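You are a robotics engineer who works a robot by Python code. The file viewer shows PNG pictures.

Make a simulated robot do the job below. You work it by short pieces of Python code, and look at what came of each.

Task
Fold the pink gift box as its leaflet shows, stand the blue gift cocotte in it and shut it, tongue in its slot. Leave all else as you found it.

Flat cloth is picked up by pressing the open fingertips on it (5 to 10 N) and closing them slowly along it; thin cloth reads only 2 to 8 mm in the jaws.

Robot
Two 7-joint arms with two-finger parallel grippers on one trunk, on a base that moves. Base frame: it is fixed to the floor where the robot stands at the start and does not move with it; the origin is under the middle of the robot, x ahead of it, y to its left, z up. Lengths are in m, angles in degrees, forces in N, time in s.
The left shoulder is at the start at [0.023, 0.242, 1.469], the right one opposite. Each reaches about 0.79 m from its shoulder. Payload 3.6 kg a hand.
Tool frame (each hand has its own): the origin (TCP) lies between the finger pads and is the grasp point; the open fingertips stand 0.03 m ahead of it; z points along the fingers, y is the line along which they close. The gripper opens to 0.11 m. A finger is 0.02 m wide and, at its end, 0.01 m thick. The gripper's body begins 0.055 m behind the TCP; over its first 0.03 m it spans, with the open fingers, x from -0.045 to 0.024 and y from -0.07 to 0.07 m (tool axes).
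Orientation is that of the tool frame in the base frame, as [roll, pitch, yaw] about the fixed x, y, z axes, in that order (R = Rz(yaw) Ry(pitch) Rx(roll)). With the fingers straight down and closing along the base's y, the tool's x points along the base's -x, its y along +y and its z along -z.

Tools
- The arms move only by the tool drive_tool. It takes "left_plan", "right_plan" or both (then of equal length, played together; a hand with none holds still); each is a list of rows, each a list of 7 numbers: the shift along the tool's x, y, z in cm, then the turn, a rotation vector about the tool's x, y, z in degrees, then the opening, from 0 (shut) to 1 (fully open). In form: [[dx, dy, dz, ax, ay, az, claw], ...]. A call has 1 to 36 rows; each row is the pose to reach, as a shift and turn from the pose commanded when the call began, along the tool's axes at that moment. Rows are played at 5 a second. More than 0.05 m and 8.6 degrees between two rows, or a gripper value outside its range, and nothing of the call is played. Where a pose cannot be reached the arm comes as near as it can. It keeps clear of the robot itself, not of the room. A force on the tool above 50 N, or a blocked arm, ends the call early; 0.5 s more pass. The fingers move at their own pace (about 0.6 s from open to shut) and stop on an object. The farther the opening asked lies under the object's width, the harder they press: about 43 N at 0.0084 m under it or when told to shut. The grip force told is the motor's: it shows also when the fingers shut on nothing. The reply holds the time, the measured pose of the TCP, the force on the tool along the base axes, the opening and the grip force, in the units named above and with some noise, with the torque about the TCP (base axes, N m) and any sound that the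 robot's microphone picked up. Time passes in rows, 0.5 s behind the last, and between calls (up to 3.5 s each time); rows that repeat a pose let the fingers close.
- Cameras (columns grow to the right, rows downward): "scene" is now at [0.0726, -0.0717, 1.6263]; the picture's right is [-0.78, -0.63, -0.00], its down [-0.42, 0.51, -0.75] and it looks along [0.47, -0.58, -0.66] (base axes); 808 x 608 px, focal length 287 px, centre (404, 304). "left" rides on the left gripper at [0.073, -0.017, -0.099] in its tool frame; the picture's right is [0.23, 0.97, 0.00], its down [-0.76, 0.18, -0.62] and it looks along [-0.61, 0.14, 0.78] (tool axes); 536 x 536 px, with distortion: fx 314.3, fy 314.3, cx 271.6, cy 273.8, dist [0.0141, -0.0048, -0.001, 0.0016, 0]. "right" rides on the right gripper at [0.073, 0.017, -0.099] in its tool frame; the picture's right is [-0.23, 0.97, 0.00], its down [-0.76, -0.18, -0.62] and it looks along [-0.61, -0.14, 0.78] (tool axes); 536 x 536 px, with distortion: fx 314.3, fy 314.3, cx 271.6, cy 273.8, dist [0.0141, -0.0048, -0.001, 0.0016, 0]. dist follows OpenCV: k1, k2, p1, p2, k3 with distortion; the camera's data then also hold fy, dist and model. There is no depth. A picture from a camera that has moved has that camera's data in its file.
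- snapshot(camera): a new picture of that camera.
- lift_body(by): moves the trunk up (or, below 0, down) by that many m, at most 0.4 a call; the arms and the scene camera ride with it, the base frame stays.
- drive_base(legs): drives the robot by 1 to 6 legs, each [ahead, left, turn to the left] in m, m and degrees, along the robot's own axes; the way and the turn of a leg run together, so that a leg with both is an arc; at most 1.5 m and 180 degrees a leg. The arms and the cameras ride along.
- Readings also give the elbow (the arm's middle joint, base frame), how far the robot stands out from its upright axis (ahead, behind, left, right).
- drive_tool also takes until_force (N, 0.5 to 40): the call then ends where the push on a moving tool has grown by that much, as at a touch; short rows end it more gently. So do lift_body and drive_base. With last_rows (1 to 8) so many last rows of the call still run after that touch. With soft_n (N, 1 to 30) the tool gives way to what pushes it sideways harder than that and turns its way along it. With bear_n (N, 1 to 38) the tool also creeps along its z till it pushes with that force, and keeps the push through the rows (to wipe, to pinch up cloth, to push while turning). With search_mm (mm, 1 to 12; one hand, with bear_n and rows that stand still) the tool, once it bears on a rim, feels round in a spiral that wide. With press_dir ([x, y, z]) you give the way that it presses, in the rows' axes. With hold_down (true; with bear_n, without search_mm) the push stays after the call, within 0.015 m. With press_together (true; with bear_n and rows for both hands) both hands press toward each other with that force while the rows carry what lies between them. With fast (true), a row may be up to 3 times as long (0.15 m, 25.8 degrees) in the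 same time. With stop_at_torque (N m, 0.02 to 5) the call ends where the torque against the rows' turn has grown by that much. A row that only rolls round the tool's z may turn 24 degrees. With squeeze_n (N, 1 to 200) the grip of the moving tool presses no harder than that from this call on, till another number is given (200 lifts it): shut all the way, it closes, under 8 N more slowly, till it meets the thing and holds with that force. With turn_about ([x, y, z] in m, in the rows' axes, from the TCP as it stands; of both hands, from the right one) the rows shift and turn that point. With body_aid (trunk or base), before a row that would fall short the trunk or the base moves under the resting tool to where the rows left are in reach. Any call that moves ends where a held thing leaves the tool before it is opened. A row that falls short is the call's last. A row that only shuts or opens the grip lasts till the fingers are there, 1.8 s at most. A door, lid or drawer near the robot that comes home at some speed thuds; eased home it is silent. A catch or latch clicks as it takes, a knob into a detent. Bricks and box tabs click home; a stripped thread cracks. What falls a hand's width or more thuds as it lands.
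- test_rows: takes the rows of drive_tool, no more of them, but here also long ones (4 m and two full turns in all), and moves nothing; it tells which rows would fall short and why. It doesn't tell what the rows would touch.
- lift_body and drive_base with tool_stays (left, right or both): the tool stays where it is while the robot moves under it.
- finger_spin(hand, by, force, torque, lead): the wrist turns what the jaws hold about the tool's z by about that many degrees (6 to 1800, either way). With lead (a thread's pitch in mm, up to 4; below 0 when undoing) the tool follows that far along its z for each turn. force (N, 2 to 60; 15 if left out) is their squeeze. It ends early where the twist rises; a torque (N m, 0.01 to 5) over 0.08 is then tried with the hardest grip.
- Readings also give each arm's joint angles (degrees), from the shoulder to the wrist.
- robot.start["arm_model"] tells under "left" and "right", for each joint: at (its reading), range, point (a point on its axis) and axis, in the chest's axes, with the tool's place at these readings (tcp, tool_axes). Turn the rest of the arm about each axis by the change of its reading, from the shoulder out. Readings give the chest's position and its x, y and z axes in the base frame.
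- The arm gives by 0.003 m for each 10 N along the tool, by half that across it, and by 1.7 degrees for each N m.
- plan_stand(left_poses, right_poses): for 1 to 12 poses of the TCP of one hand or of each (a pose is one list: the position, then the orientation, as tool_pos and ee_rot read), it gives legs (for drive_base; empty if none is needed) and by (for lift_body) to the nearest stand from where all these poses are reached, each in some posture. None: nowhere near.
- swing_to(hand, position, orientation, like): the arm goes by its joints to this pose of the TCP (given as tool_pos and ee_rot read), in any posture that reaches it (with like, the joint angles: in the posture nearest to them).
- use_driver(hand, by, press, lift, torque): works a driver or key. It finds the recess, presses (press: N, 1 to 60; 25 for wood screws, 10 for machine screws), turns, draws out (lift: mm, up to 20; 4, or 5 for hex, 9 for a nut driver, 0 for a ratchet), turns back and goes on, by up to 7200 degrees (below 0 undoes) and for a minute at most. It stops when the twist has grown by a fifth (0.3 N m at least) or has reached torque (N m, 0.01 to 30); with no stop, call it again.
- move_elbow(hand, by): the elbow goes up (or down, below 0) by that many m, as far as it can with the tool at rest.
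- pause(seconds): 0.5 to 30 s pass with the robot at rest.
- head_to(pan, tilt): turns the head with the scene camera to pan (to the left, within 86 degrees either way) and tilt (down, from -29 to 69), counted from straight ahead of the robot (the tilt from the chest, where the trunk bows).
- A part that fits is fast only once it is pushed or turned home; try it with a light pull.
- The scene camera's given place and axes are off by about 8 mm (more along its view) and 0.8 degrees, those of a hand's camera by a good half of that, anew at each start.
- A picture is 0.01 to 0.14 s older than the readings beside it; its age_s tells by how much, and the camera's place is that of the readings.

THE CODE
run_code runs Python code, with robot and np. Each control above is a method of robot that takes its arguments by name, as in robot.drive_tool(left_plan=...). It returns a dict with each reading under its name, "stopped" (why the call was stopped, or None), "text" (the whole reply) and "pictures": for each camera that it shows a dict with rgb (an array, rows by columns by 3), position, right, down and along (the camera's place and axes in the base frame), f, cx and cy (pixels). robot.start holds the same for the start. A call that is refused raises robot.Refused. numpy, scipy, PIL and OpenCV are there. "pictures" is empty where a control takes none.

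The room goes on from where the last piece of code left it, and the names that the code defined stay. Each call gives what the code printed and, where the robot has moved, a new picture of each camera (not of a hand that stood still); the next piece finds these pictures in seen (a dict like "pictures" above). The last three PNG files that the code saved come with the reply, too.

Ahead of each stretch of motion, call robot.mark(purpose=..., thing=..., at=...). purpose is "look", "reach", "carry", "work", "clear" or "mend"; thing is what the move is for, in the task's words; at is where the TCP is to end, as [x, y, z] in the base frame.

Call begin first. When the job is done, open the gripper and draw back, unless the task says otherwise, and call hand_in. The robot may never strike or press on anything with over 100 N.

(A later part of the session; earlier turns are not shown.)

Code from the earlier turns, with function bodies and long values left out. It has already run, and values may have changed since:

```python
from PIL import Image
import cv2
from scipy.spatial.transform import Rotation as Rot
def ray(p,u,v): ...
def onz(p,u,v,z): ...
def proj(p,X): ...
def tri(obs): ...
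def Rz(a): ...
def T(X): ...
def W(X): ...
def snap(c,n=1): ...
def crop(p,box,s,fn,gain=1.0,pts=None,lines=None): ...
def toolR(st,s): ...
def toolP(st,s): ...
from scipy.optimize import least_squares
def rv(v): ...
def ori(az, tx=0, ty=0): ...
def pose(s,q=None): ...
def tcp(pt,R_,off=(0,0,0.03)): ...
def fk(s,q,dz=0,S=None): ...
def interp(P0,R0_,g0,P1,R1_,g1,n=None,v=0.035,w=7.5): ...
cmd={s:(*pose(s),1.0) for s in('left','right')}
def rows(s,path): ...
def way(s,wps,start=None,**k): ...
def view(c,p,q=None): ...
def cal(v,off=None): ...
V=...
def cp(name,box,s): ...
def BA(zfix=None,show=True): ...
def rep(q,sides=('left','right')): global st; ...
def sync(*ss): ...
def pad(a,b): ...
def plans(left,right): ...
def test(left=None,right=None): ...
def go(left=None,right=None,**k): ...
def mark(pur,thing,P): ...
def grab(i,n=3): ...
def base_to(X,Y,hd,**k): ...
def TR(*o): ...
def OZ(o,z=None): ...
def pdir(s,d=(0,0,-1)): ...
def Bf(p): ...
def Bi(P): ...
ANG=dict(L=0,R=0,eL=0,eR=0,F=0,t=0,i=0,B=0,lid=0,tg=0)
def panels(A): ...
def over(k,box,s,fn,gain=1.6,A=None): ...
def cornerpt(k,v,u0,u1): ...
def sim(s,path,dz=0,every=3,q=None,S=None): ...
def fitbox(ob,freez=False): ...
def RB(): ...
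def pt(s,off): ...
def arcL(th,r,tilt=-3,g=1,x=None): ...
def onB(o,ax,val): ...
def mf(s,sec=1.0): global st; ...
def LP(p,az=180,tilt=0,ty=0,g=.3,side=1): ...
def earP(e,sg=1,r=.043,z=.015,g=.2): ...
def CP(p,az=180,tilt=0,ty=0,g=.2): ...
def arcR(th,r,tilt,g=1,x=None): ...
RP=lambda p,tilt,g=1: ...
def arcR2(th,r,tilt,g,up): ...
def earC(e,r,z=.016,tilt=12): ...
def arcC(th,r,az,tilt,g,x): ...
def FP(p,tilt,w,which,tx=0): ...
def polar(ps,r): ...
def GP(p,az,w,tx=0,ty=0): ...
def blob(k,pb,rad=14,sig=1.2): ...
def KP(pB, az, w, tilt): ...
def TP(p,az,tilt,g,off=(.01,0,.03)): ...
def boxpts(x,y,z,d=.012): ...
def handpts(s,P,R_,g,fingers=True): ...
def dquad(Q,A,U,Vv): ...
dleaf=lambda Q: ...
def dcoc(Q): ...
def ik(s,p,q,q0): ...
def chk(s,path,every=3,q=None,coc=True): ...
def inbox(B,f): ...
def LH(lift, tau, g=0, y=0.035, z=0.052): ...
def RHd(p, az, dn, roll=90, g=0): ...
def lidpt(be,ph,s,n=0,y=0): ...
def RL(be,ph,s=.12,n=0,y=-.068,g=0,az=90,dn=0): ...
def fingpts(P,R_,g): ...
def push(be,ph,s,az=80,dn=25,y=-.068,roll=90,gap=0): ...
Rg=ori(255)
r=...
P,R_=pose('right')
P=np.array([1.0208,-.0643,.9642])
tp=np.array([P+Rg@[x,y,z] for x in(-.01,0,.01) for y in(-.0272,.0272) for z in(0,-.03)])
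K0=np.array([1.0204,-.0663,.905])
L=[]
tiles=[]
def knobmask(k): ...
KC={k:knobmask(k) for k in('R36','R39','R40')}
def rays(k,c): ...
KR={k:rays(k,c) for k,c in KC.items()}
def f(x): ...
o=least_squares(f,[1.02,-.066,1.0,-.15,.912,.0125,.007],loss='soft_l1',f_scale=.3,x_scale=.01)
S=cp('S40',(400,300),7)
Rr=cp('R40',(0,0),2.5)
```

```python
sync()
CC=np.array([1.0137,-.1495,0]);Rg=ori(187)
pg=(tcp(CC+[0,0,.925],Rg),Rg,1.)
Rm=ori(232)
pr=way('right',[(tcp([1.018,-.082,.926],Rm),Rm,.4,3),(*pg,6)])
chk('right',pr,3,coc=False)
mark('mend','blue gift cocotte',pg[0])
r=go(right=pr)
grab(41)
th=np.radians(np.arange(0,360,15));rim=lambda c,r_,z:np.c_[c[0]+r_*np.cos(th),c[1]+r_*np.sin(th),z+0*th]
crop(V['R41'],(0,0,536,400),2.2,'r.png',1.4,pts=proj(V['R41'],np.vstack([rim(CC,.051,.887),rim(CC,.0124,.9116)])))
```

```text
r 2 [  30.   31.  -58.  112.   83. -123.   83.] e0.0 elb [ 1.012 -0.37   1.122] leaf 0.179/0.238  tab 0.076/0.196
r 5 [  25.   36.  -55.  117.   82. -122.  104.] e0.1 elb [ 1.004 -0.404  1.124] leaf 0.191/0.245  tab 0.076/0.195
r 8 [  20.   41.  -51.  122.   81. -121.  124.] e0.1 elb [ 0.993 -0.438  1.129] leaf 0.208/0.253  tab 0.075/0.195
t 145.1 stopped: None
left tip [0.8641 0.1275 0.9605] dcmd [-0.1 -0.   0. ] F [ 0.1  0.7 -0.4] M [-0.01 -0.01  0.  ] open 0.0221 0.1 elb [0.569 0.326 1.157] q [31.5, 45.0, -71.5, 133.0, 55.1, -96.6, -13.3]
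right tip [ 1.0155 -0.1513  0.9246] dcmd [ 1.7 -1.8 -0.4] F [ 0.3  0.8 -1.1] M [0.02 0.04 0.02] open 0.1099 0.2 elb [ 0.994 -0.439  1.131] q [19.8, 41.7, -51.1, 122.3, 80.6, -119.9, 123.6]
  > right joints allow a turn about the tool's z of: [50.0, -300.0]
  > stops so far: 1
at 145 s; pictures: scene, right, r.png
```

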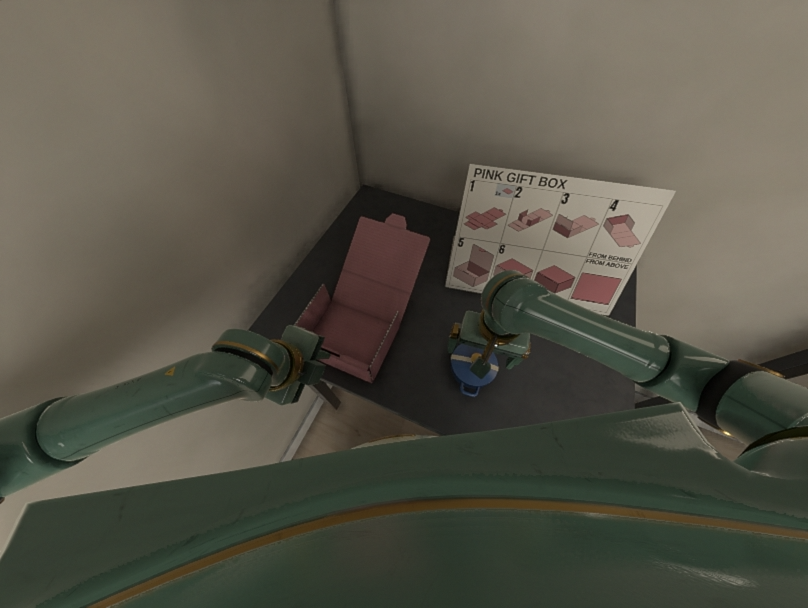

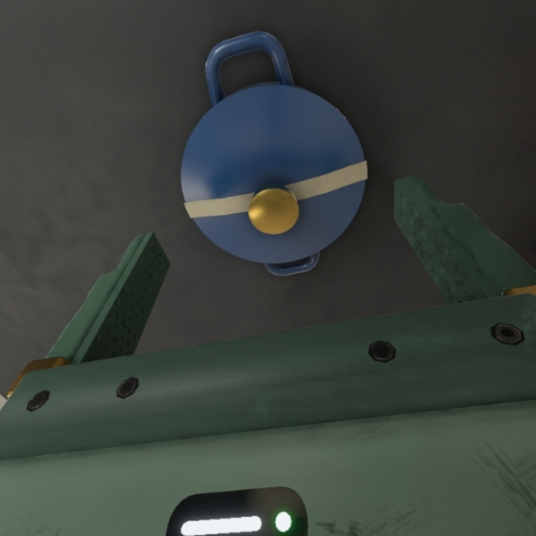

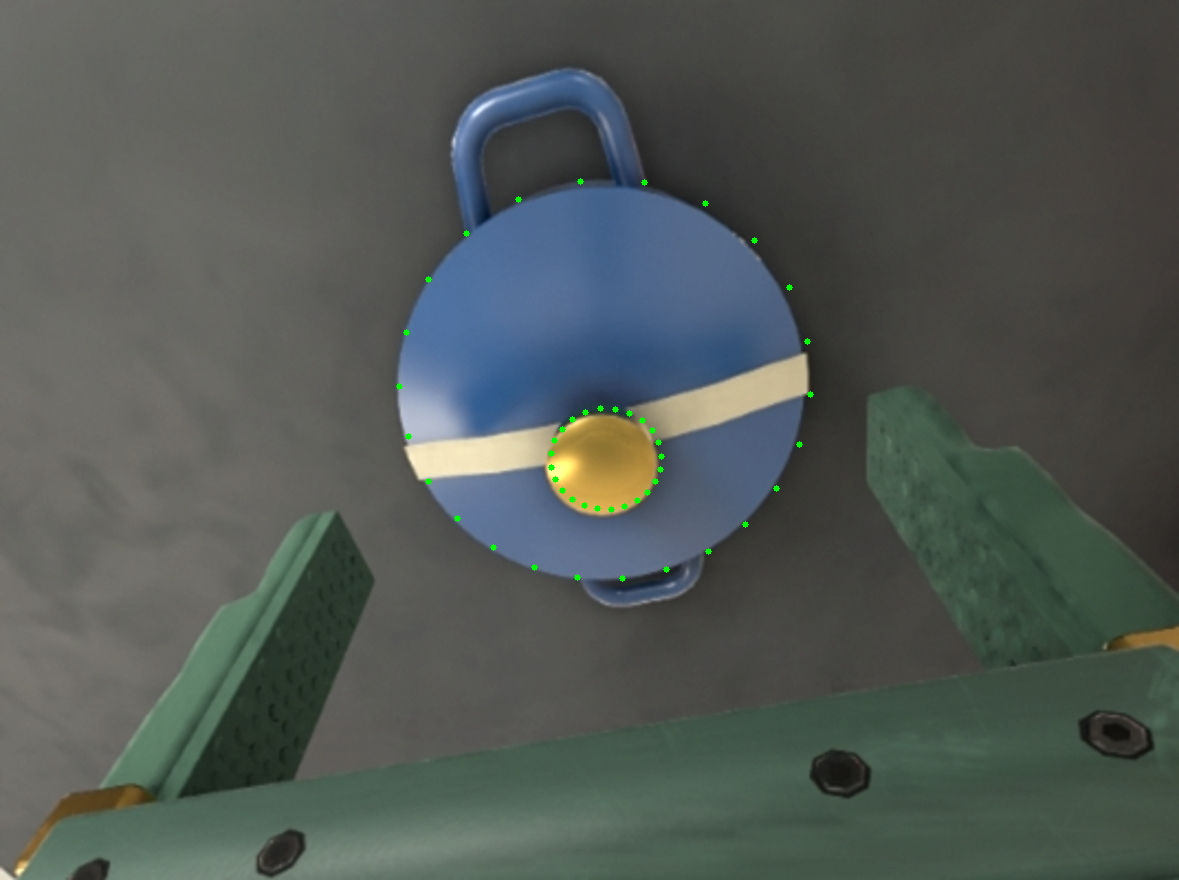

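```python
sync()
CC=np.array([1.0147,-.1504,0]);gP=tcp(CC+[0,0,.864],Rg)
mark('reach','blue gift cocotte',gP)
r=go(right=way('right',[(gP,Rg,1.,6)]),until_force=8)
if not r['stopped']:
    r=go(right=[(gP,Rg,0.)],squeeze_n=20)
```

```text
t 147.9 stopped: None
left tip [0.8641 0.1274 0.9606] dcmd [ 0.1 -0.1  0.1] F [0.  1.  0.2] M [-0.02 -0.01  0.  ] open 0.0221 0.1 elb [0.569 0.326 1.157] q [31.5, 45.0, -71.5, 133.1, 55.2, -96.7, -13.2]
right tip [ 1.0133 -0.1515  0.8641] dcmd [-1.4 -1.1  0.1] F [-0.2  0.3  1.1] M [ 0.01 -0.02  0.01] open 0.1099 0.0 elb [ 0.97  -0.436  1.111] q [14.6, 38.1, -51.2, 112.7, 68.0, -108.6, 112.3]
  > right joints allow a turn about the tool's z of: [90.0, -300.0]
  > stops so far: 1
t 149.0 stopped: None
left tip [0.8643 0.1274 0.9605] dcmd [ 0.3 -0.1  0. ] F [-0.6  0.5 -1. ] M [0. 0. 0.] open 0.0221 0.1 elb [0.569 0.326 1.157] q [31.5, 45.0, -71.5, 133.1, 55.2, -96.7, -13.2]
right tip [ 1.0132 -0.1512  0.8644] dcmd [-1.5 -0.9  0.4] F [ 1.5 -0.3  1.7] M [ 0.27  0.04 -0.04] open 0.1017 17.3 elb [ 0.97  -0.436  1.111] q [14.6, 38.1, -51.3, 112.8, 67.9, -108.8, 112.6]
  > left_mean force: [0.01, -0.21, 0.17]
  > right_mean force: [0.76, 0.06, 0.42]
  > right joints allow a turn about the tool's z of: [90.0, -300.0]
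  > stops so far: 1
at 149 s; pictures: scene, right
```

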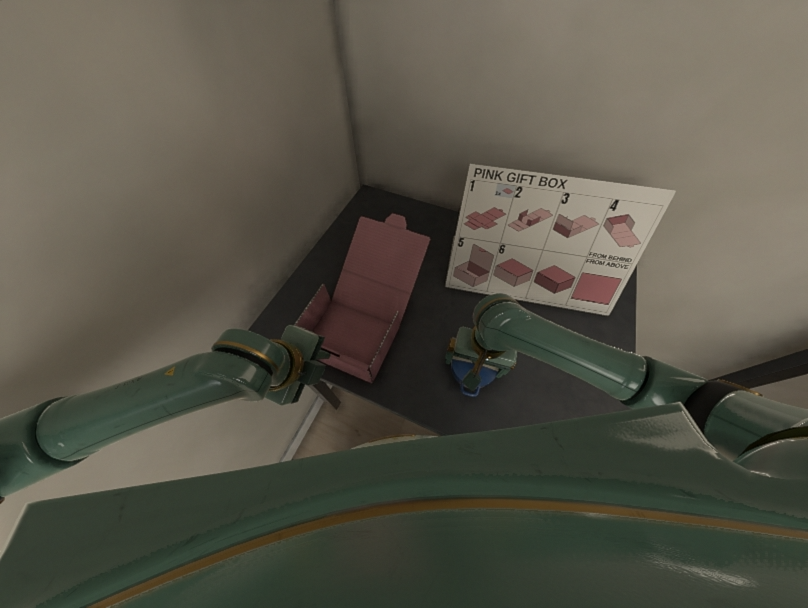

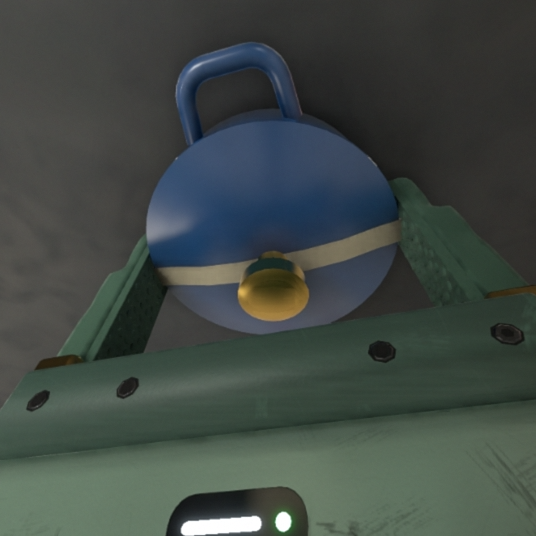

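```python
grab(42,1)
mark('carry','blue gift cocotte',gP+[0,.005,.025])
r=go(right=way('right',[(gP+[0,0,.006],Rg,0,1),(gP+[0,.005,.025],Rg,0,2)]))
grab(43)
a,b=knobmask('R42'),knobmask('R43')
d=np.abs(V['R42']['rgb'].astype(float)-V['R43']['rgb'].astype(float))
Image.fromarray(np.hstack([V['R42']['rgb'],V['R43']['rgb'],np.clip(d*4,0,255)]).astype(np.uint8)).save('r.png')
ANG.update(B=37,lid=-2)
over('L43',(130,0,536,380),2.6,'l.png',1.6)
```

```text
t 150.1 stopped: None
left tip [0.8644 0.1274 0.9605] dcmd [ 0.4 -0.   0. ] F [-0.   0.3  0.5] M [-0.03  0.01 -0.05] open 0.0221 0.1 elb [0.569 0.326 1.157] q [31.5, 45.0, -71.5, 133.1, 55.2, -96.7, -13.2]
right tip [ 1.0151 -0.1455  0.8905] dcmd [0.4 0.1 1.5] F [-0.1  0.2 -5.9] M [ 0.03  0.02 -0.01] open 0.102 16.9 elb [ 0.982 -0.433  1.116] q [17.1, 38.2, -51.1, 116.1, 73.5, -115.1, 117.5]
  > right joints allow a turn about the tool's z of: [90.0, -300.0]
  > stops so far: 1
at 150 s; pictures: scene, right, r.png, l.png
```

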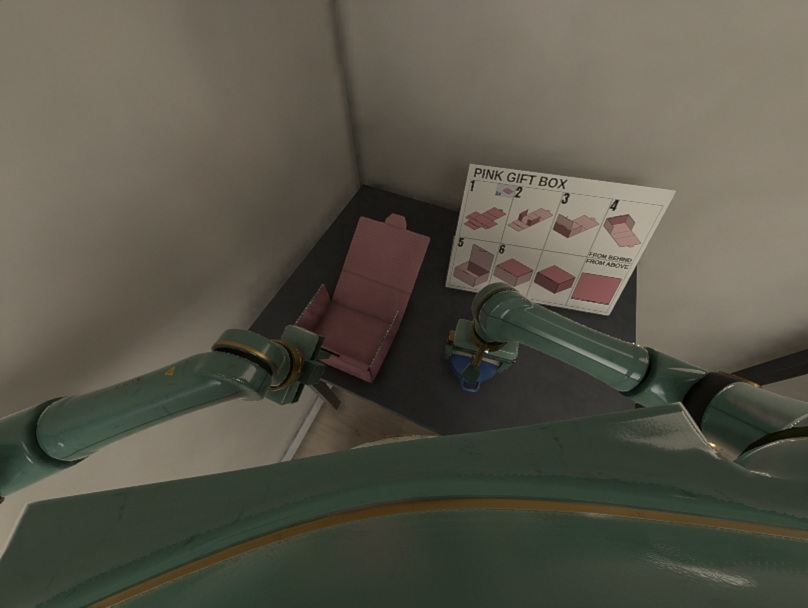

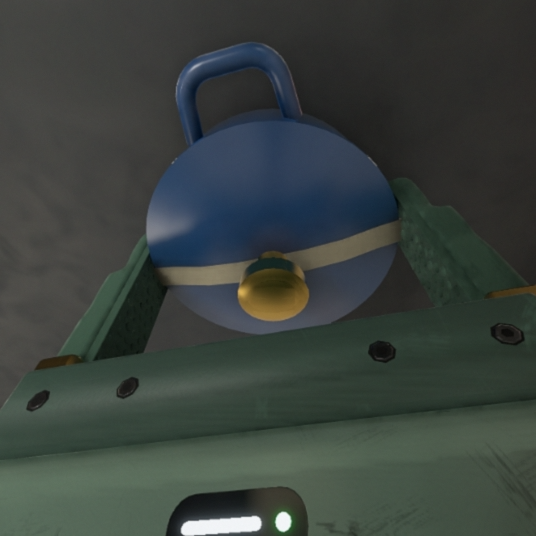

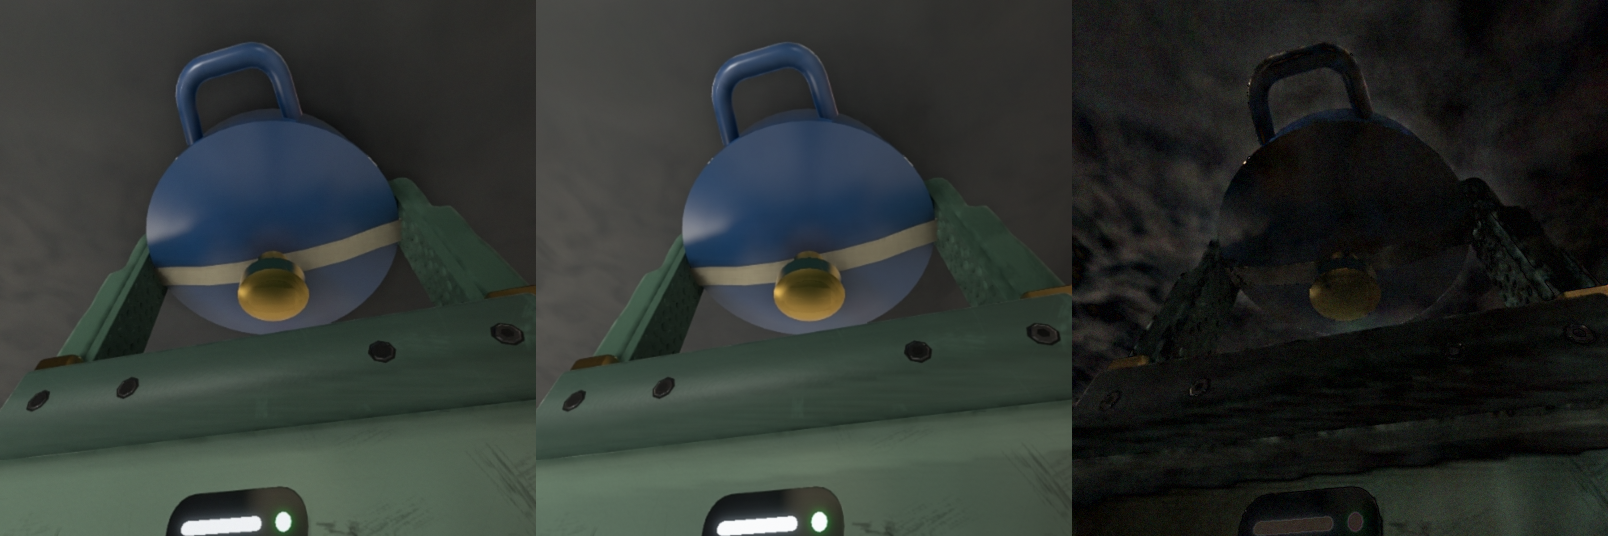

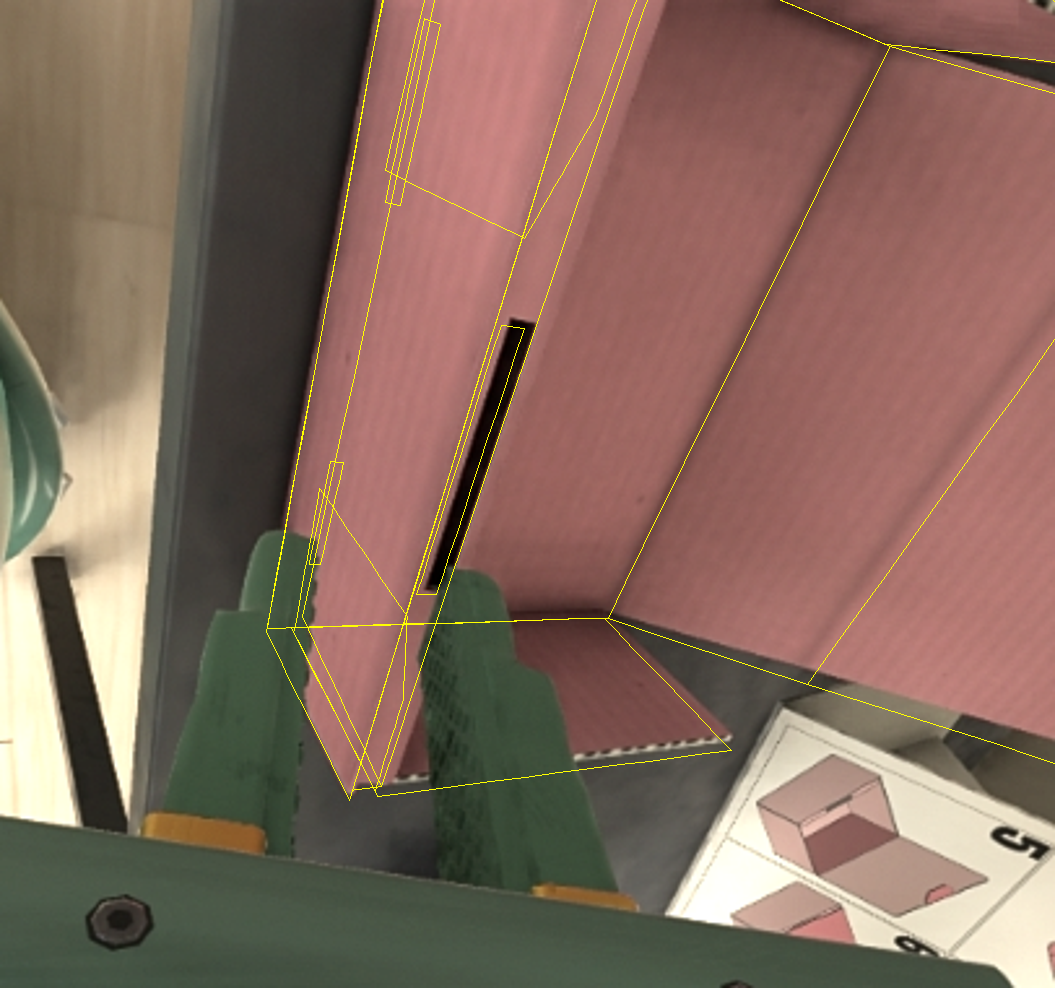

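```python
from scipy.spatial import cKDTree
def hh(pl_,pr_,**k): return cKDTree(handpts('left',*pl_,**k)).query(handpts('right',*pr_))[0].min()
Rp=ori(270)
w1=(tcp([1.008,-.085,.965],ori(220)),ori(220),0,5);w2=(tcp([.998,.02,.978],ori(255)),ori(255),0,5);w3=(tcp([.984,.125,.972],Rp),Rp,0,4);w4=(tcp(Bf([.0135,0,.098]),Rp),Rp,0,2)
pr=way('right',[w1,w2,w3,w4]);print([round(hh(cmd['left'],(p[0],p[1],.93)),3) for p in pr]);chk('right',pr,4,coc=False)
assert min(hh(cmd['left'],(p[0],p[1],.93)) for p in pr)>.015
mark('carry','blue gift cocotte',tcp(Bf([.0135,0,.016]),Rp))
r=go(right=pr)
grab(44)
over('R44',(0,0,536,400),2,'r.png',1.5)
over('L44',(130,0,536,380),2.6,'l.png',1.6)
crop(V['S44'],(220,140,560,420),3,'s.png',1.6)
```

```text
[np.float64(0.18), np.float64(0.169), np.float64(0.158), np.float64(0.148), np.float64(0.137), np.float64(0.118), np.float64(0.099), np.float64(0.082), np.float64(0.067), np.float64(0.054), np.float64(0.043), np.float64(0.035), np.float64(0.03), np.float64(0.028), np.float64(0.026), np.float64(0.026)]
r 3 [  30.   34.  -57.  119.   89. -129.  108.] e0.0 elb [ 1.016 -0.383  1.128] leaf 0.212/0.260  tab 0.100/0.220
r 7 [  39.   22.  -61.  110.   95. -135.   89.] e0.0 elb [ 1.028 -0.304  1.131] leaf 0.210/0.267  tab 0.123/0.231
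r 11 [  44.    5.  -61.   90.   90. -135.   64.] e0.1 elb [ 1.004 -0.211  1.137] leaf 0.242/0.286  tab 0.125/0.237
r 15 [  48.   -8.  -63.   69.   78. -120.   43.] e0.1 elb [ 0.976 -0.149  1.156] leaf 0.262/0.296  tab 0.099/0.219
t 153.8 stopped: None
left tip [0.8643 0.128  0.9603] dcmd [ 0.3  0.5 -0.2] F [-0.2 -0.3  0.2] M [-0.01 -0.01 -0.01] open 0.0221 0.1 elb [0.569 0.326 1.157] q [31.5, 45.0, -71.5, 133.1, 55.2, -96.7, -13.2]
right tip [0.9797 0.1417 0.9479] dcmd [-1.7  1.9 -0.8] F [-0.9 -0.5 -5.6] M [-0.02 -0.02  0.  ] open 0.102 16.9 elb [ 0.974 -0.144  1.155] q [47.0, -8.6, -61.9, 67.6, 76.7, -120.9, 42.9]
  > right joints allow a turn about the tool's z of: [110.0, -210.0]
  > stops so far: 1
at 154 s; pictures: scene, right, r.png, l.png, s.png
```

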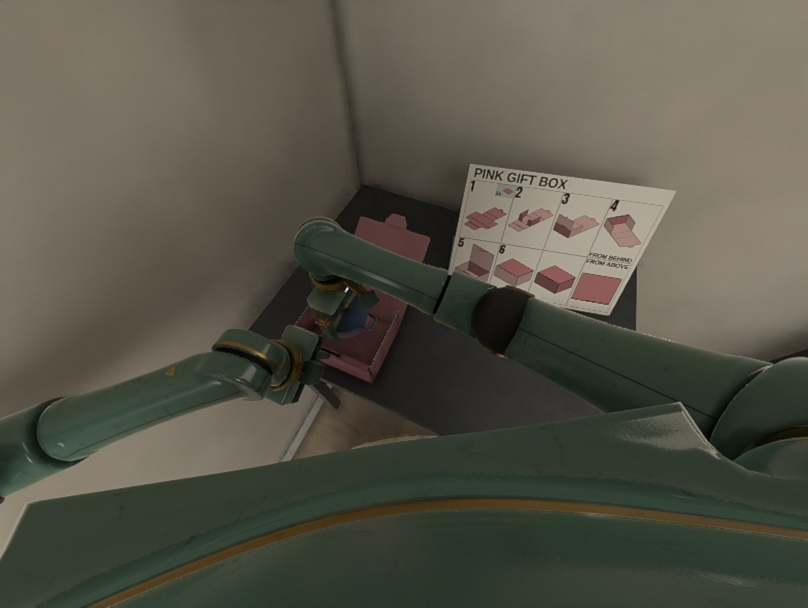

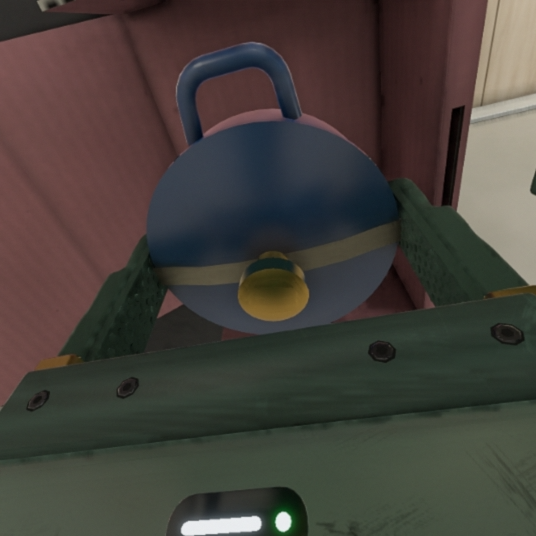

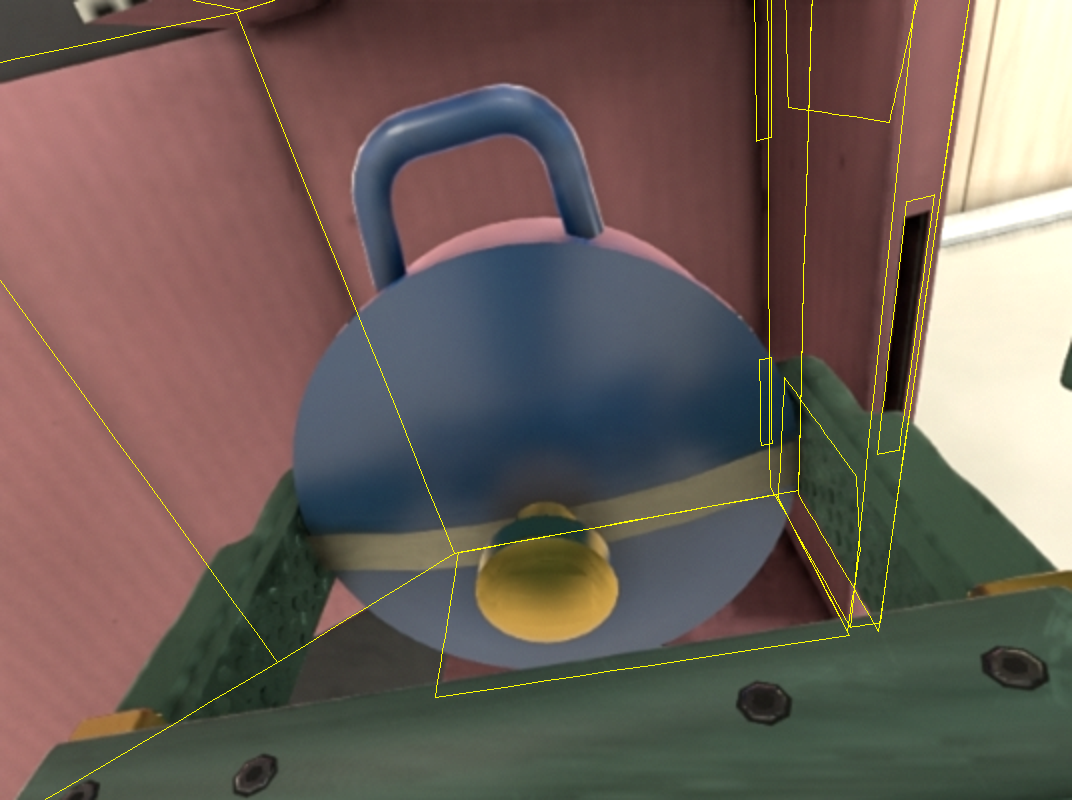

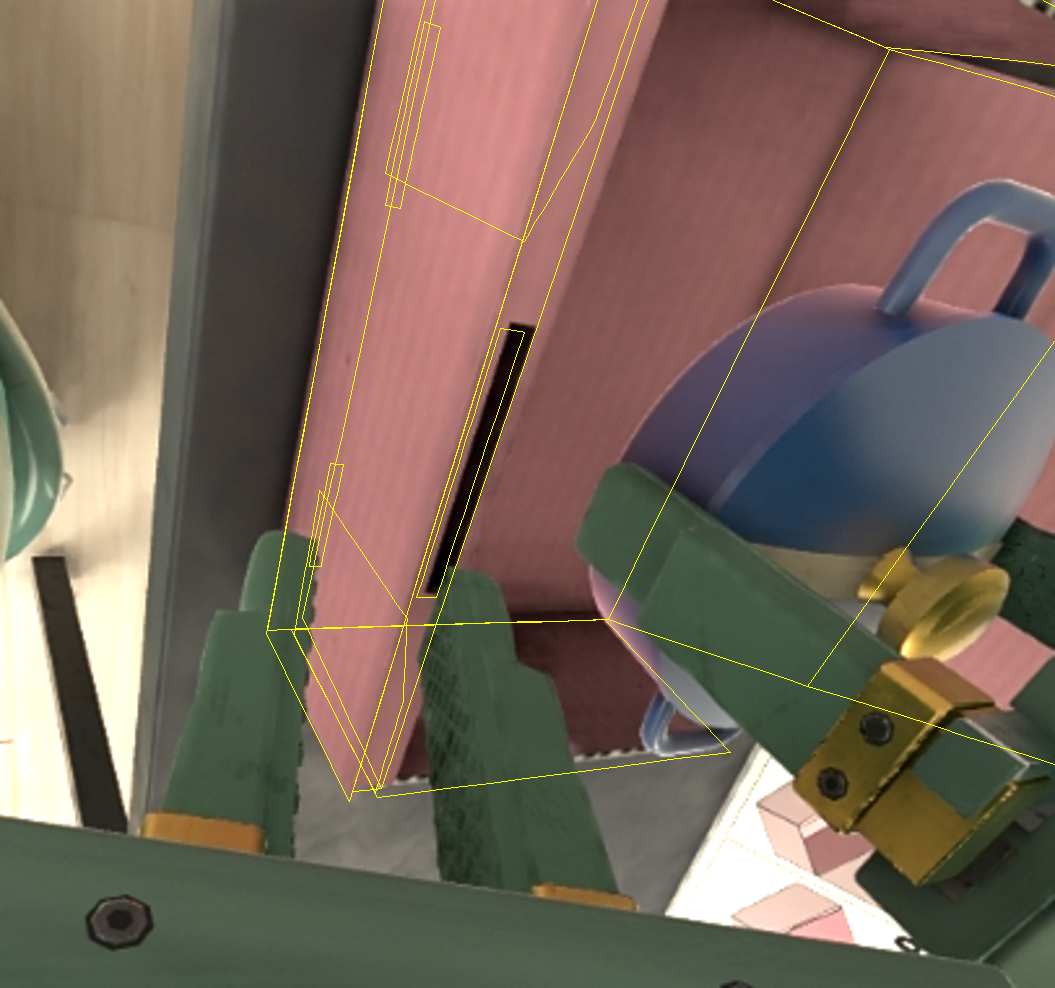

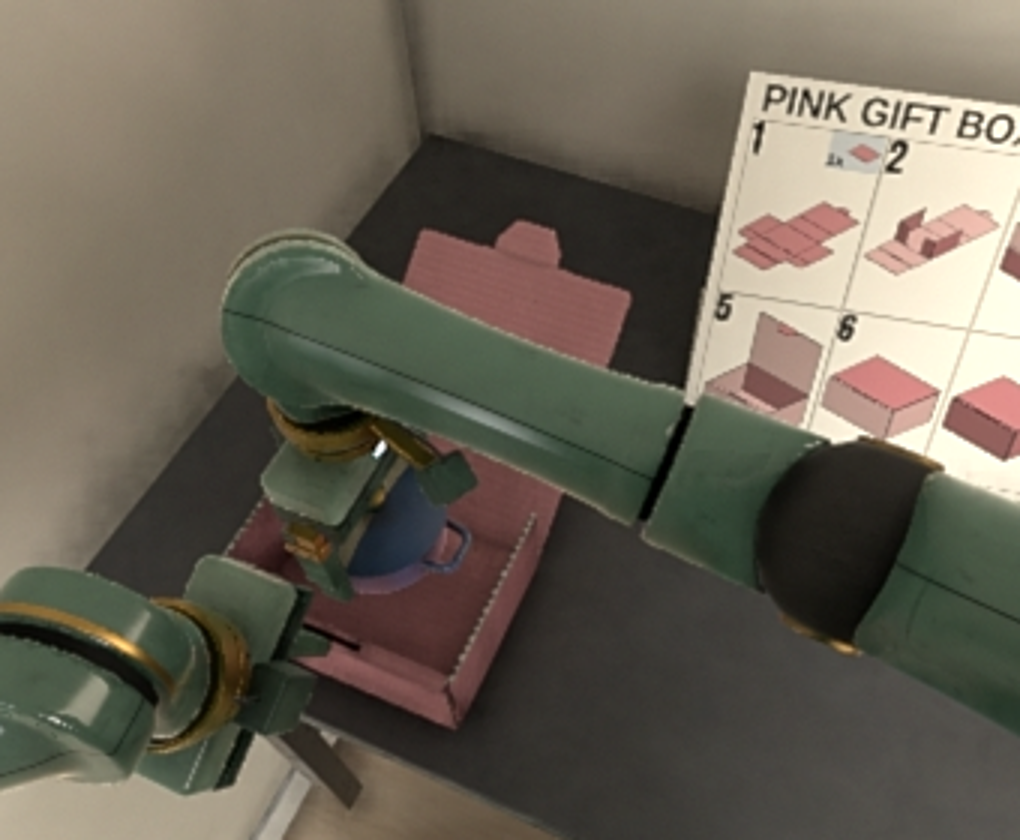

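```python
p1=tcp([.9825,.1405,.876],Rp)
r=go(right=way('right',[(p1,Rp,0,5)]))
if not r['stopped'] and T(r['right_ft_force'])[2]<-3:
    r=go(right=way('right',[(p1-[0,0,.012],Rp,0,4)]),until_force=4)
```

```text
t 155.2 stopped: None
left tip [0.8644 0.1279 0.9604] dcmd [ 0.3  0.4 -0.1] F [ 0.5 -1.8 -0.1] M [ 0.01 -0.01  0.04] open 0.0221 0.0 elb [0.569 0.326 1.157] q [31.5, 45.0, -71.5, 133.1, 55.1, -96.7, -13.2]
right tip [0.9809 0.141  0.875 ] dcmd [-1.4  0.7 -1. ] F [-0.5 -0.8 -5.9] M [ 0.01 -0.01 -0.02] open 0.102 17.3 elb [ 0.952 -0.138  1.149] q [44.6, -11.2, -65.2, 53.5, 65.6, -102.2, 29.5]
  > right joints allow a turn about the tool's z of: [90.0, -200.0]
  > stops so far: 1
t 156.6 stopped: stopped in row 4 (right hand): the force on the tool changed by as much as was asked; the commanded pose now lies on the row's line, as far along as the tool got
left tip [0.8642 0.1278 0.9604] dcmd [ 0.1  0.3 -0.1] F [-0.7  0.3 -0.4] M [-0.01  0.02 -0.01] open 0.0221 0.1 elb [0.569 0.326 1.157] q [31.5, 45.0, -71.5, 133.1, 55.2, -96.7, -13.2]
right tip [0.9799 0.1398 0.8674] dcmd [-2.5 -0.5  3.4] F [ 0.7  0.5 -4.5] M [ 0.01 -0.08  0.08] open 0.1016 17.4 elb [ 0.953 -0.14   1.144] q [44.4, -11.5, -65.5, 51.9, 64.7, -100.4, 28.3]
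  > right joints allow a turn about the tool's z of: [90.0, -200.0]
  > stops so far: 1
  > stopped in row 4 (right hand): the force on the tool changed by as much as was asked; the commanded pose now lies on the row's line, as far along as the tool got
at 157 s; pictures: scene, right
```

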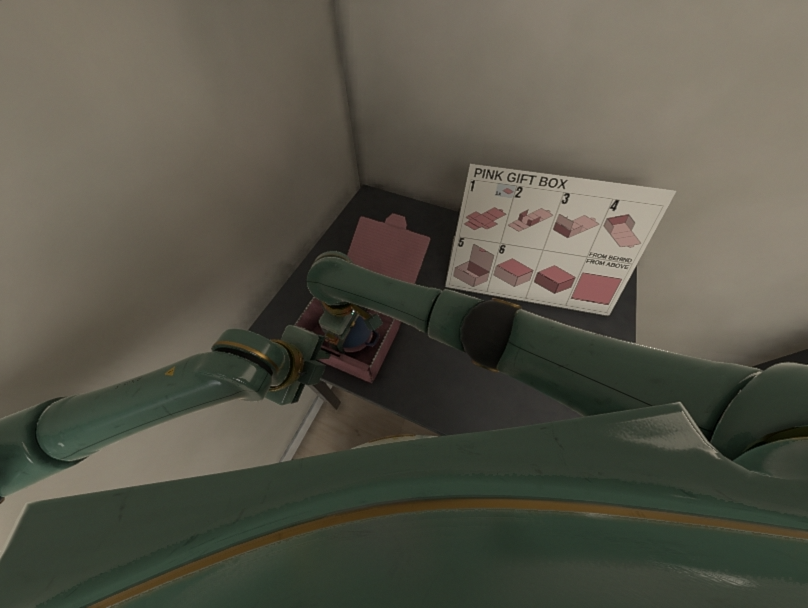

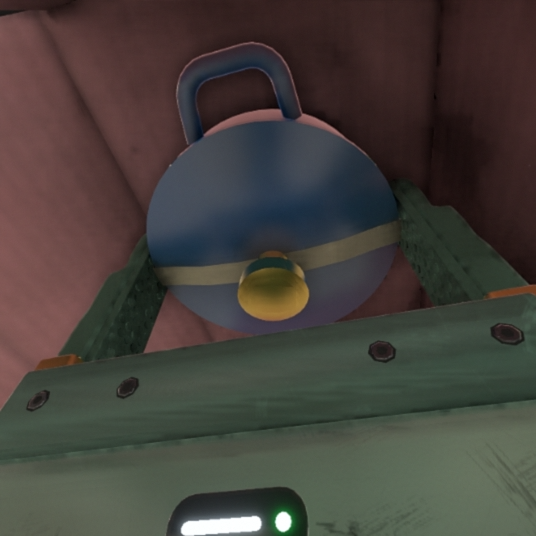

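```python
P0,R0_,_=cmd['right']
def KL(be,ph,s,n,y,g,roll=None,dn=0,az=90): return RHd(lidpt(be,ph,s,n,y),az,dn,ph if roll is None else roll,g)
K0=KL(37,35,.04,-.012,-.125,.55,70,14,82)
rel=[(P0-[0,0,.0008],R0_,0),(P0-[0,0,.0008],R0_,1.),(P0-[0,0,.0008],R0_,1.)]
rel+=way('right',[(P0+[.001,0,.04],Rp,1.,2),(P0+[.008,-.003,.085],ori(262),.9,2)],start=rel[-1])
def tippath(a,b,n,bump=np.zeros(3)):
    ta,tb=a[0]+a[1][:,2]*.03,b[0]+b[1][:,2]*.03;o=interp(*a,*b,n=n)
    return [(tcp(ta+(tb-ta)*(k+1)/n+np.array(bump)*np.sin(np.pi*(k+1)/n),p[1]),p[1],p[2]) for k,p in enumerate(o)]
print(np.degrees(Rot.from_matrix(rel[-1][1].T@K0[1]).magnitude()))
tr=tippath(rel[-1],K0,20,[0,-.015,.04])
def boxcloud(A):
    out=[]
    for p in panels(A):
        for i in range(1,len(p)-1):
            for u in np.linspace(0,1,25):
                for v_ in np.linspace(0,1-u,max(2,int(25*(1-u)))): out.append(p[0]+u*(p[i]-p[0])+v_*(p[i+1]-p[0]))
    return cKDTree(np.array(out))
BC=boxcloud(ANG)
print([round(float(BC.query(handpts('right',*p))[0].min()),3) for p in tr]);print([round(float(hh(cmd['left'],p)),3) for p in rel+tr])
q=chk('right',rel,9,coc=False);q=chk('right',tr,3,q,coc=False)
K1=KL(37,35,.04,-.012,-.072,.55,70,14,82);K2=KL(55,57,.085,-.015,-.072,.35,72,6,87);K3=KL(68,82,.13,-.005,-.072,.12)
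pk=way('right',[(*K1,2),(*K2,3),(*K3,3)],start=K0);q=chk('right',pk,1,q,coc=False)
ov=way('right',[KL(52,118,.13,0,-.072,0),KL(31,150,.13,0,-.072,0)],start=K3);q=chk('right',ov,5,q,coc=False)
cl=way('right',[KL(60,156,.13,0,-.072,0),KL(83,169,.13,0,-.072,0),KL(90,174,.13,0,-.072,0)],start=ov[-1]);q=chk('right',cl,2,q,coc=False)
test(right=rel+tr+pk)
```

```text
164.27032636550297
[0.042, 0.05, 0.053, 0.041, 0.032, 0.025, 0.022, 0.019, 0.016, 0.018, 0.026, 0.038, 0.049, 0.047, 0.043, 0.038, 0.035, 0.034, 0.033, 0.034]
[0.037, 0.024, 0.024, 0.024, 0.025, 0.03, 0.031, 0.032, 0.028, 0.024, 0.023, 0.02, 0.019, 0.018, 0.029, 0.043, 0.053, 0.063, 0.081, 0.103, 0.12, 0.14, 0.161, 0.183, 0.206, 0.222, 0.235]
r 6 [  47.   -7.  -62.   69.   78. -121.   51.] e0.1 elb [ 0.98  -0.152  1.156] leaf 0.231/0.293  tab 0.102/0.222
r 2 [  48.    0.  -70.   85.   72. -125.   43.] e0.0 elb [ 1.001 -0.184  1.15 ] leaf 0.223/0.297  tab 0.103/0.232
r 5 [  50.   10.  -81.   99.   60. -120.   31.] e0.1 elb [ 1.032 -0.223  1.157] leaf 0.219/0.281  tab 0.102/0.227
r 8 [  57.   20.  -96.  110.   43. -106.   18.] e0.1 elb [ 1.07  -0.263  1.186] leaf 0.193/0.271  tab 0.099/0.207
r 11 [  70.   26. -119.  113.   20.  -90.   14.] e0.1 elb [ 1.102 -0.283  1.238] leaf 0.150/0.256  tab 0.092/0.175
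r 14 [  81.   23. -144.  108.   -6.  -80.   21.] e0.2 elb [ 1.115 -0.268  1.283] leaf 0.111/0.211  tab 0.083/0.137
r 17 [  76.   31. -144.   95.  -43.  -64.   17.] e0.2 elb [ 1.115 -0.312  1.263] leaf 0.077/0.151  tab 0.058/0.099
r 19 [  73.   31. -144.   82.  -67.  -60.   24.] e0.2 elb [ 1.111 -0.32   1.251] leaf 0.052/0.107  tab 0.038/0.077
r 0 [  73.   28. -143.   80.  -66.  -58.   24.] e0.0 elb [ 1.108 -0.301  1.247] leaf 0.057/0.102  tab 0.038/0.077
r 1 [  73.   25. -141.   77.  -64.  -56.   23.] e0.0 elb [ 1.104 -0.282  1.243] leaf 0.054/0.097  tab 0.038/0.077
r 2 [  75.   26. -141.   80.  -66.  -58.   24.] e0.0 elb [ 1.109 -0.289  1.253] leaf 0.062/0.104  tab 0.054/0.091
r 3 [  76.   28. -141.   82.  -68.  -60.   25.] e0.0 elb [ 1.113 -0.295  1.263] leaf 0.071/0.111  tab 0.070/0.105
r 4 [  78.   29. -141.   85.  -70.  -62.   25.] e0.0 elb [ 1.117 -0.301  1.272] leaf 0.079/0.117  tab 0.086/0.119
r 5 [  80.   30. -141.   89.  -70.  -63.   20.] e0.0 elb [ 1.12  -0.306  1.28 ] leaf 0.095/0.133  tab 0.103/0.133
r 6 [  82.   31. -141.   93.  -69.  -64.   15.] e0.0 elb [ 1.122 -0.311  1.289] leaf 0.111/0.148  tab 0.119/0.147
r 7 [  83.   32. -141.   97.  -69.  -65.   11.] e0.0 elb [ 1.124 -0.316  1.297] leaf 0.128/0.163  tab 0.137/0.161
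r 4 [  79.   27. -144.  100.  -60.  -73.  -33.] e0.1 elb [ 1.117 -0.292  1.275] leaf 0.158/0.195  tab 0.106/0.134
r 9 [  67.   20. -144.   87.  -60.  -79.  -62.] e0.1 elb [ 1.088 -0.269  1.212] leaf 0.156/0.184  tab 0.036/0.060
r 1 [  68.   20. -144.   96.  -55.  -80.  -76.] e0.0 elb [ 1.089 -0.266  1.216] leaf 0.196/0.225  tab 0.056/0.079
r 3 [  63.   16. -144.   95.  -52.  -84.  -93.] e0.0 elb [ 1.071 -0.254  1.191] leaf 0.222/0.255  tab 0.044/0.062
r 4 [  60.   15. -144.   93.  -52.  -85.  -98.] e0.1 elb [ 1.062 -0.251  1.18 ] leaf 0.229/0.263  tab 0.037/0.051
test: every row is in reach
at 157 s; pictures: scene
```

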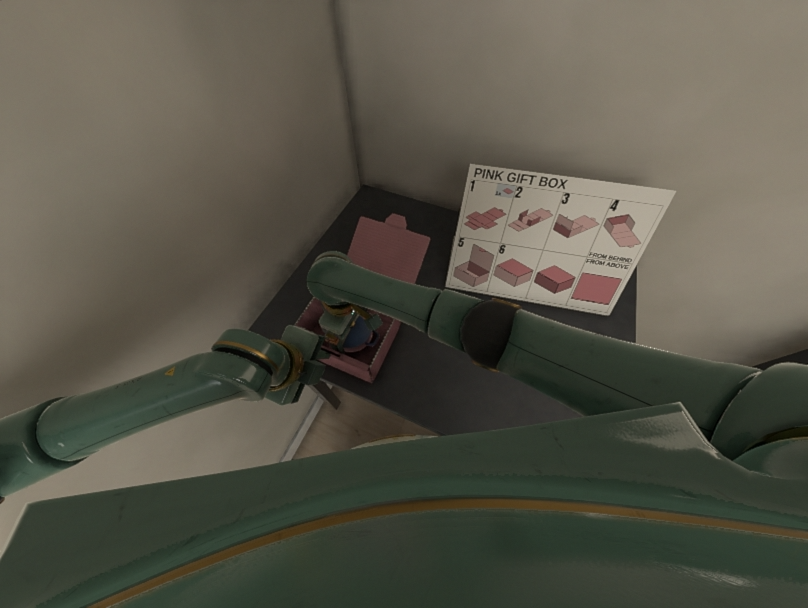

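```python
K0=KL(37,35,.04,-.012,-.125,.6,76,14,82);K1=KL(37,35,.04,-.012,-.072,.6,76,14,82);K2=KL(55,57,.085,-.014,-.072,.36,78,6,87)
rel=[(P0-[0,0,.0008],R0_,1.)]*2
rel+=way('right',[(P0+[.001,0,.04],Rp,1.,2),(*RHd([.02,-.005,.10],90,86,264,.9),2)],start=rel[-1])
from scipy.interpolate import PchipInterpolator as PI
kk=np.array([[.02,-.005,.10,90,86,264,.9],[.05,-.075,.125,88,62,226,.7],[.105,-.13,.115,85,34,156,.6],[*lidpt(37,35,.04,-.012,-.125),82,14,76,.6]])
tr=[RHd(a[:3],*a[3:]) for a in PI([0,6,15,26],kk)(np.arange(1,27))]
print([round(np.degrees(Rot.from_matrix(a[1].T@b[1]).magnitude()),1) for a,b in zip([rel[-1]]+tr,tr)])
print([round(float(BC.query(handpts('right',*p))[0].min()),3) for p in rel+tr+[K1]]);print([round(float(hh(cmd['left'],p)),3) for p in rel+tr])
q=chk('right',rel+tr,3,coc=False)
pk=way('right',[(*K1,2),(*K2,3),(*K3,3)],start=K0);q=chk('right',pk,2,q,coc=False)
ov=way('right',[KL(52,118,.13,0,-.072,0),KL(31,150,.13,0,-.072,0)],start=K3);q=chk('right',ov,5,q,coc=False)
cl=way('right',[KL(60,156,.13,0,-.072,0),KL(83,169,.13,0,-.072,0),KL(90,174,.13,0,-.072,0)],start=ov[-1]);q=chk('right',cl,2,q,coc=False)
print(robot.test_rows(**plans(None,rel+tr)))
```

```text
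[np.float64(7.5), np.float64(7.6), np.float64(7.7), np.float64(7.8), np.float64(7.9), np.float64(8.0), np.float64(8.2), np.float64(8.5), np.float64(8.7), np.float64(8.9), np.float64(8.9), np.float64(8.9), np.float64(8.7), np.float64(8.5), np.float64(8.2), np.float64(8.0), np.float64(7.9), np.float64(7.9), np.float64(7.8), np.float64(7.7), np.float64(7.6), np.float64(7.5), np.float64(7.4), np.float64(7.4), np.float64(7.3), np.float64(7.2)]
[0.006, 0.006, 0.007, 0.008, 0.021, 0.033, 0.042, 0.047, 0.036, 0.029, 0.027, 0.028, 0.029, 0.032, 0.036, 0.04, 0.044, 0.047, 0.048, 0.048, 0.047, 0.045, 0.043, 0.04, 0.039, 0.038, 0.039, 0.039, 0.037, 0.034, 0.033, 0.033, 0.002]
[0.024, 0.024, 0.024, 0.025, 0.03, 0.031, 0.037, 0.042, 0.05, 0.059, 0.068, 0.078, 0.089, 0.102, 0.109, 0.114, 0.121, 0.129, 0.139, 0.15, 0.161, 0.168, 0.173, 0.181, 0.192, 0.204, 0.211, 0.214, 0.218, 0.223, 0.228, 0.233]
r 2 [  44.  -10.  -65.   57.   67. -106.   32.] e0.0 elb [ 0.958 -0.145  1.146] leaf 0.218/0.281  tab 0.037/0.157
r 5 [  45.   -4.  -62.   75.   75. -117.   48.] e0.1 elb [ 0.984 -0.169  1.146] leaf 0.229/0.288  tab 0.100/0.220
r 8 [  35.    8.  -54.   97.   69. -113.   62.] e0.1 elb [ 0.987 -0.248  1.109] leaf 0.205/0.266  tab 0.109/0.209
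r 11 [  21.   13.  -40.  109.   61. -104.   68.] e0.1 elb [ 0.947 -0.304  1.077] leaf 0.186/0.247  tab 0.107/0.177
r 14 [  7.   9. -24. 114.  57. -95.  69.] e0.1 elb [ 0.882 -0.329  1.055] leaf 0.173/0.230  tab 0.096/0.155
r 17 [ -2.   2.  -9. 114.  61. -89.  72.] e0.1 elb [ 0.829 -0.326  1.048] leaf 0.164/0.213  tab 0.088/0.148
r 20 [ -4.  -1.  -0. 110.  68. -83.  81.] e0.1 elb [ 0.812 -0.32   1.048] leaf 0.152/0.193  tab 0.080/0.148
r 23 [ -3.  -1.   3. 104.  75. -77.  93.] e0.1 elb [ 0.815 -0.318  1.048] leaf 0.122/0.170  tab 0.077/0.138
r 26 [ -2.   1.   4.  96.  84. -70. 104.] e0.1 elb [ 0.829 -0.327  1.049] leaf 0.093/0.147  tab 0.072/0.114
r 29 [  1.   6.  -0.  88.  94. -61. 115.] e0.1 elb [ 0.854 -0.342  1.051] leaf 0.065/0.123  tab 0.058/0.091
r 31 [  3.  11.  -6.  82. 103. -54. 121.] e0.1 elb [ 0.877 -0.355  1.055] leaf 0.049/0.107  tab 0.040/0.077
r 1 [  9.   6.  -9.  77.  98. -50. 121.] e0.0 elb [ 0.887 -0.315  1.056] leaf 0.051/0.097  tab 0.040/0.077
r 3 [  8.   7.  -9.  82. 104. -55. 121.] e0.0 elb [ 0.888 -0.324  1.056] leaf 0.067/0.110  tab 0.071/0.105
r 5 [  6.   8.  -9.  89. 107. -57. 122.] e0.0 elb [ 0.883 -0.333  1.055] leaf 0.093/0.132  tab 0.104/0.133
r 7 [  4.   9. -10.  97. 108. -57. 123.] e0.0 elb [ 0.871 -0.342  1.053] leaf 0.128/0.163  tab 0.137/0.153
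r 4 [ -5.   2.  -8. 100. 104. -59.  82.] e0.1 elb [ 0.812 -0.335  1.049] leaf 0.158/0.195  tab 0.106/0.134
r 9 [ -8.  -7.  -1.  87. 110. -68.  34.] e0.1 elb [ 0.777 -0.304  1.052] leaf 0.156/0.184  tab 0.036/0.061
r 1 [-14.  -9.  -3.  96. 105. -67.  30.] e0.0 elb [ 0.739 -0.31   1.058] leaf 0.196/0.225  tab 0.056/0.079
r 3 [-20. -13.  -3.  95. 105. -69.  11.] e0.0 elb [ 0.706 -0.305  1.069] leaf 0.222/0.255  tab 0.044/0.062
r 4 [-21. -15.  -2.  93. 106. -70.   3.] e0.0 elb [ 0.698 -0.301  1.073] leaf 0.229/0.263  tab 0.037/0.051
{'stopped': None, 'text': 'every row is in reach', 'every row is in reach': '', 'pictures': {}}
at 157 s; pictures: scene
```

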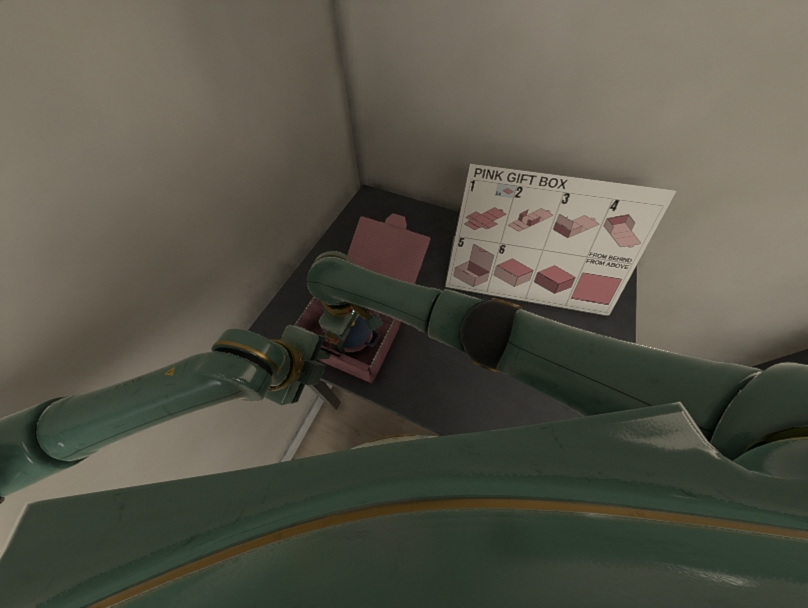

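```python
K0=KL(37,35,.04,-.007,-.125,.6,76,14,82);kk[-1,:3]=lidpt(37,35,.04,-.007,-.125)
tr=[RHd(a[:3],*a[3:]) for a in PI([0,6,16,27],kk)(np.arange(1,28))]
print(max(np.degrees(Rot.from_matrix(a[1].T@b[1]).magnitude()) for a,b in zip([rel[-1]]+tr,tr)))
mark('clear','blue gift cocotte',rel[-1][0])
r=go(right=rel)
grab(45)
over('R45',(0,0,536,400),2,'l.png',1.5)
if not r['stopped'] and T(r['right_ft_force'])[2]>-2.5:
    mark('reach','pink gift box, lid',K0[0])
    r=go(right=tr)
    grab(46)
    over('R46',(0,0,536,400),2,'r.png',1.5)
    over('S46',(220,140,560,420),3,'s.png',1.6)
```

```text
7.818672681315128
t 158.5 stopped: None
left tip [0.8641 0.1277 0.9604] dcmd [ 0.   0.2 -0.1] F [0.7 1.1 0.4] M [-0.03  0.01  0.  ] open 0.0221 0.1 elb [0.569 0.326 1.157] q [31.5, 45.0, -71.5, 133.1, 55.1, -96.6, -13.2]
right tip [0.9894 0.1357 0.9512] dcmd [1.5 0.5 0.5] F [ 0.1 -0.2 -0.1] M [ 0.03 -0.03 -0.01] open 0.0992 0.0 elb [ 0.977 -0.168  1.142] q [44.3, -4.8, -59.3, 74.2, 73.8, -118.5, 46.4]
  > right joints allow a turn about the tool's z of: [110.0, -220.0]
  > stops so far: 1
t 164.4 stopped: None
left tip [0.8642 0.1276 0.9605] dcmd [0.1 0.2 0. ] F [ 0.1  0.  -0.7] M [-0.03  0.04  0.  ] open 0.0221 0.0 elb [0.569 0.326 1.157] q [31.6, 45.0, -71.5, 133.1, 55.2, -96.8, -13.2]
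right tip [1.1446 0.0169 0.9329] dcmd [2.4 1.9 1.2] F [-0.3  1.   0.2] M [-0.02  0.03 -0.05] open 0.0663 0.0 elb [ 0.878 -0.349  1.054] q [4.4, 9.9, -4.4, 80.2, 103.3, -55.7, 120.8]
  > right joints allow a turn about the tool's z of: [90.0, -290.0]
  > stops so far: 1
at 164 s; pictures: scene, right, l.png, r.png, s.png
```

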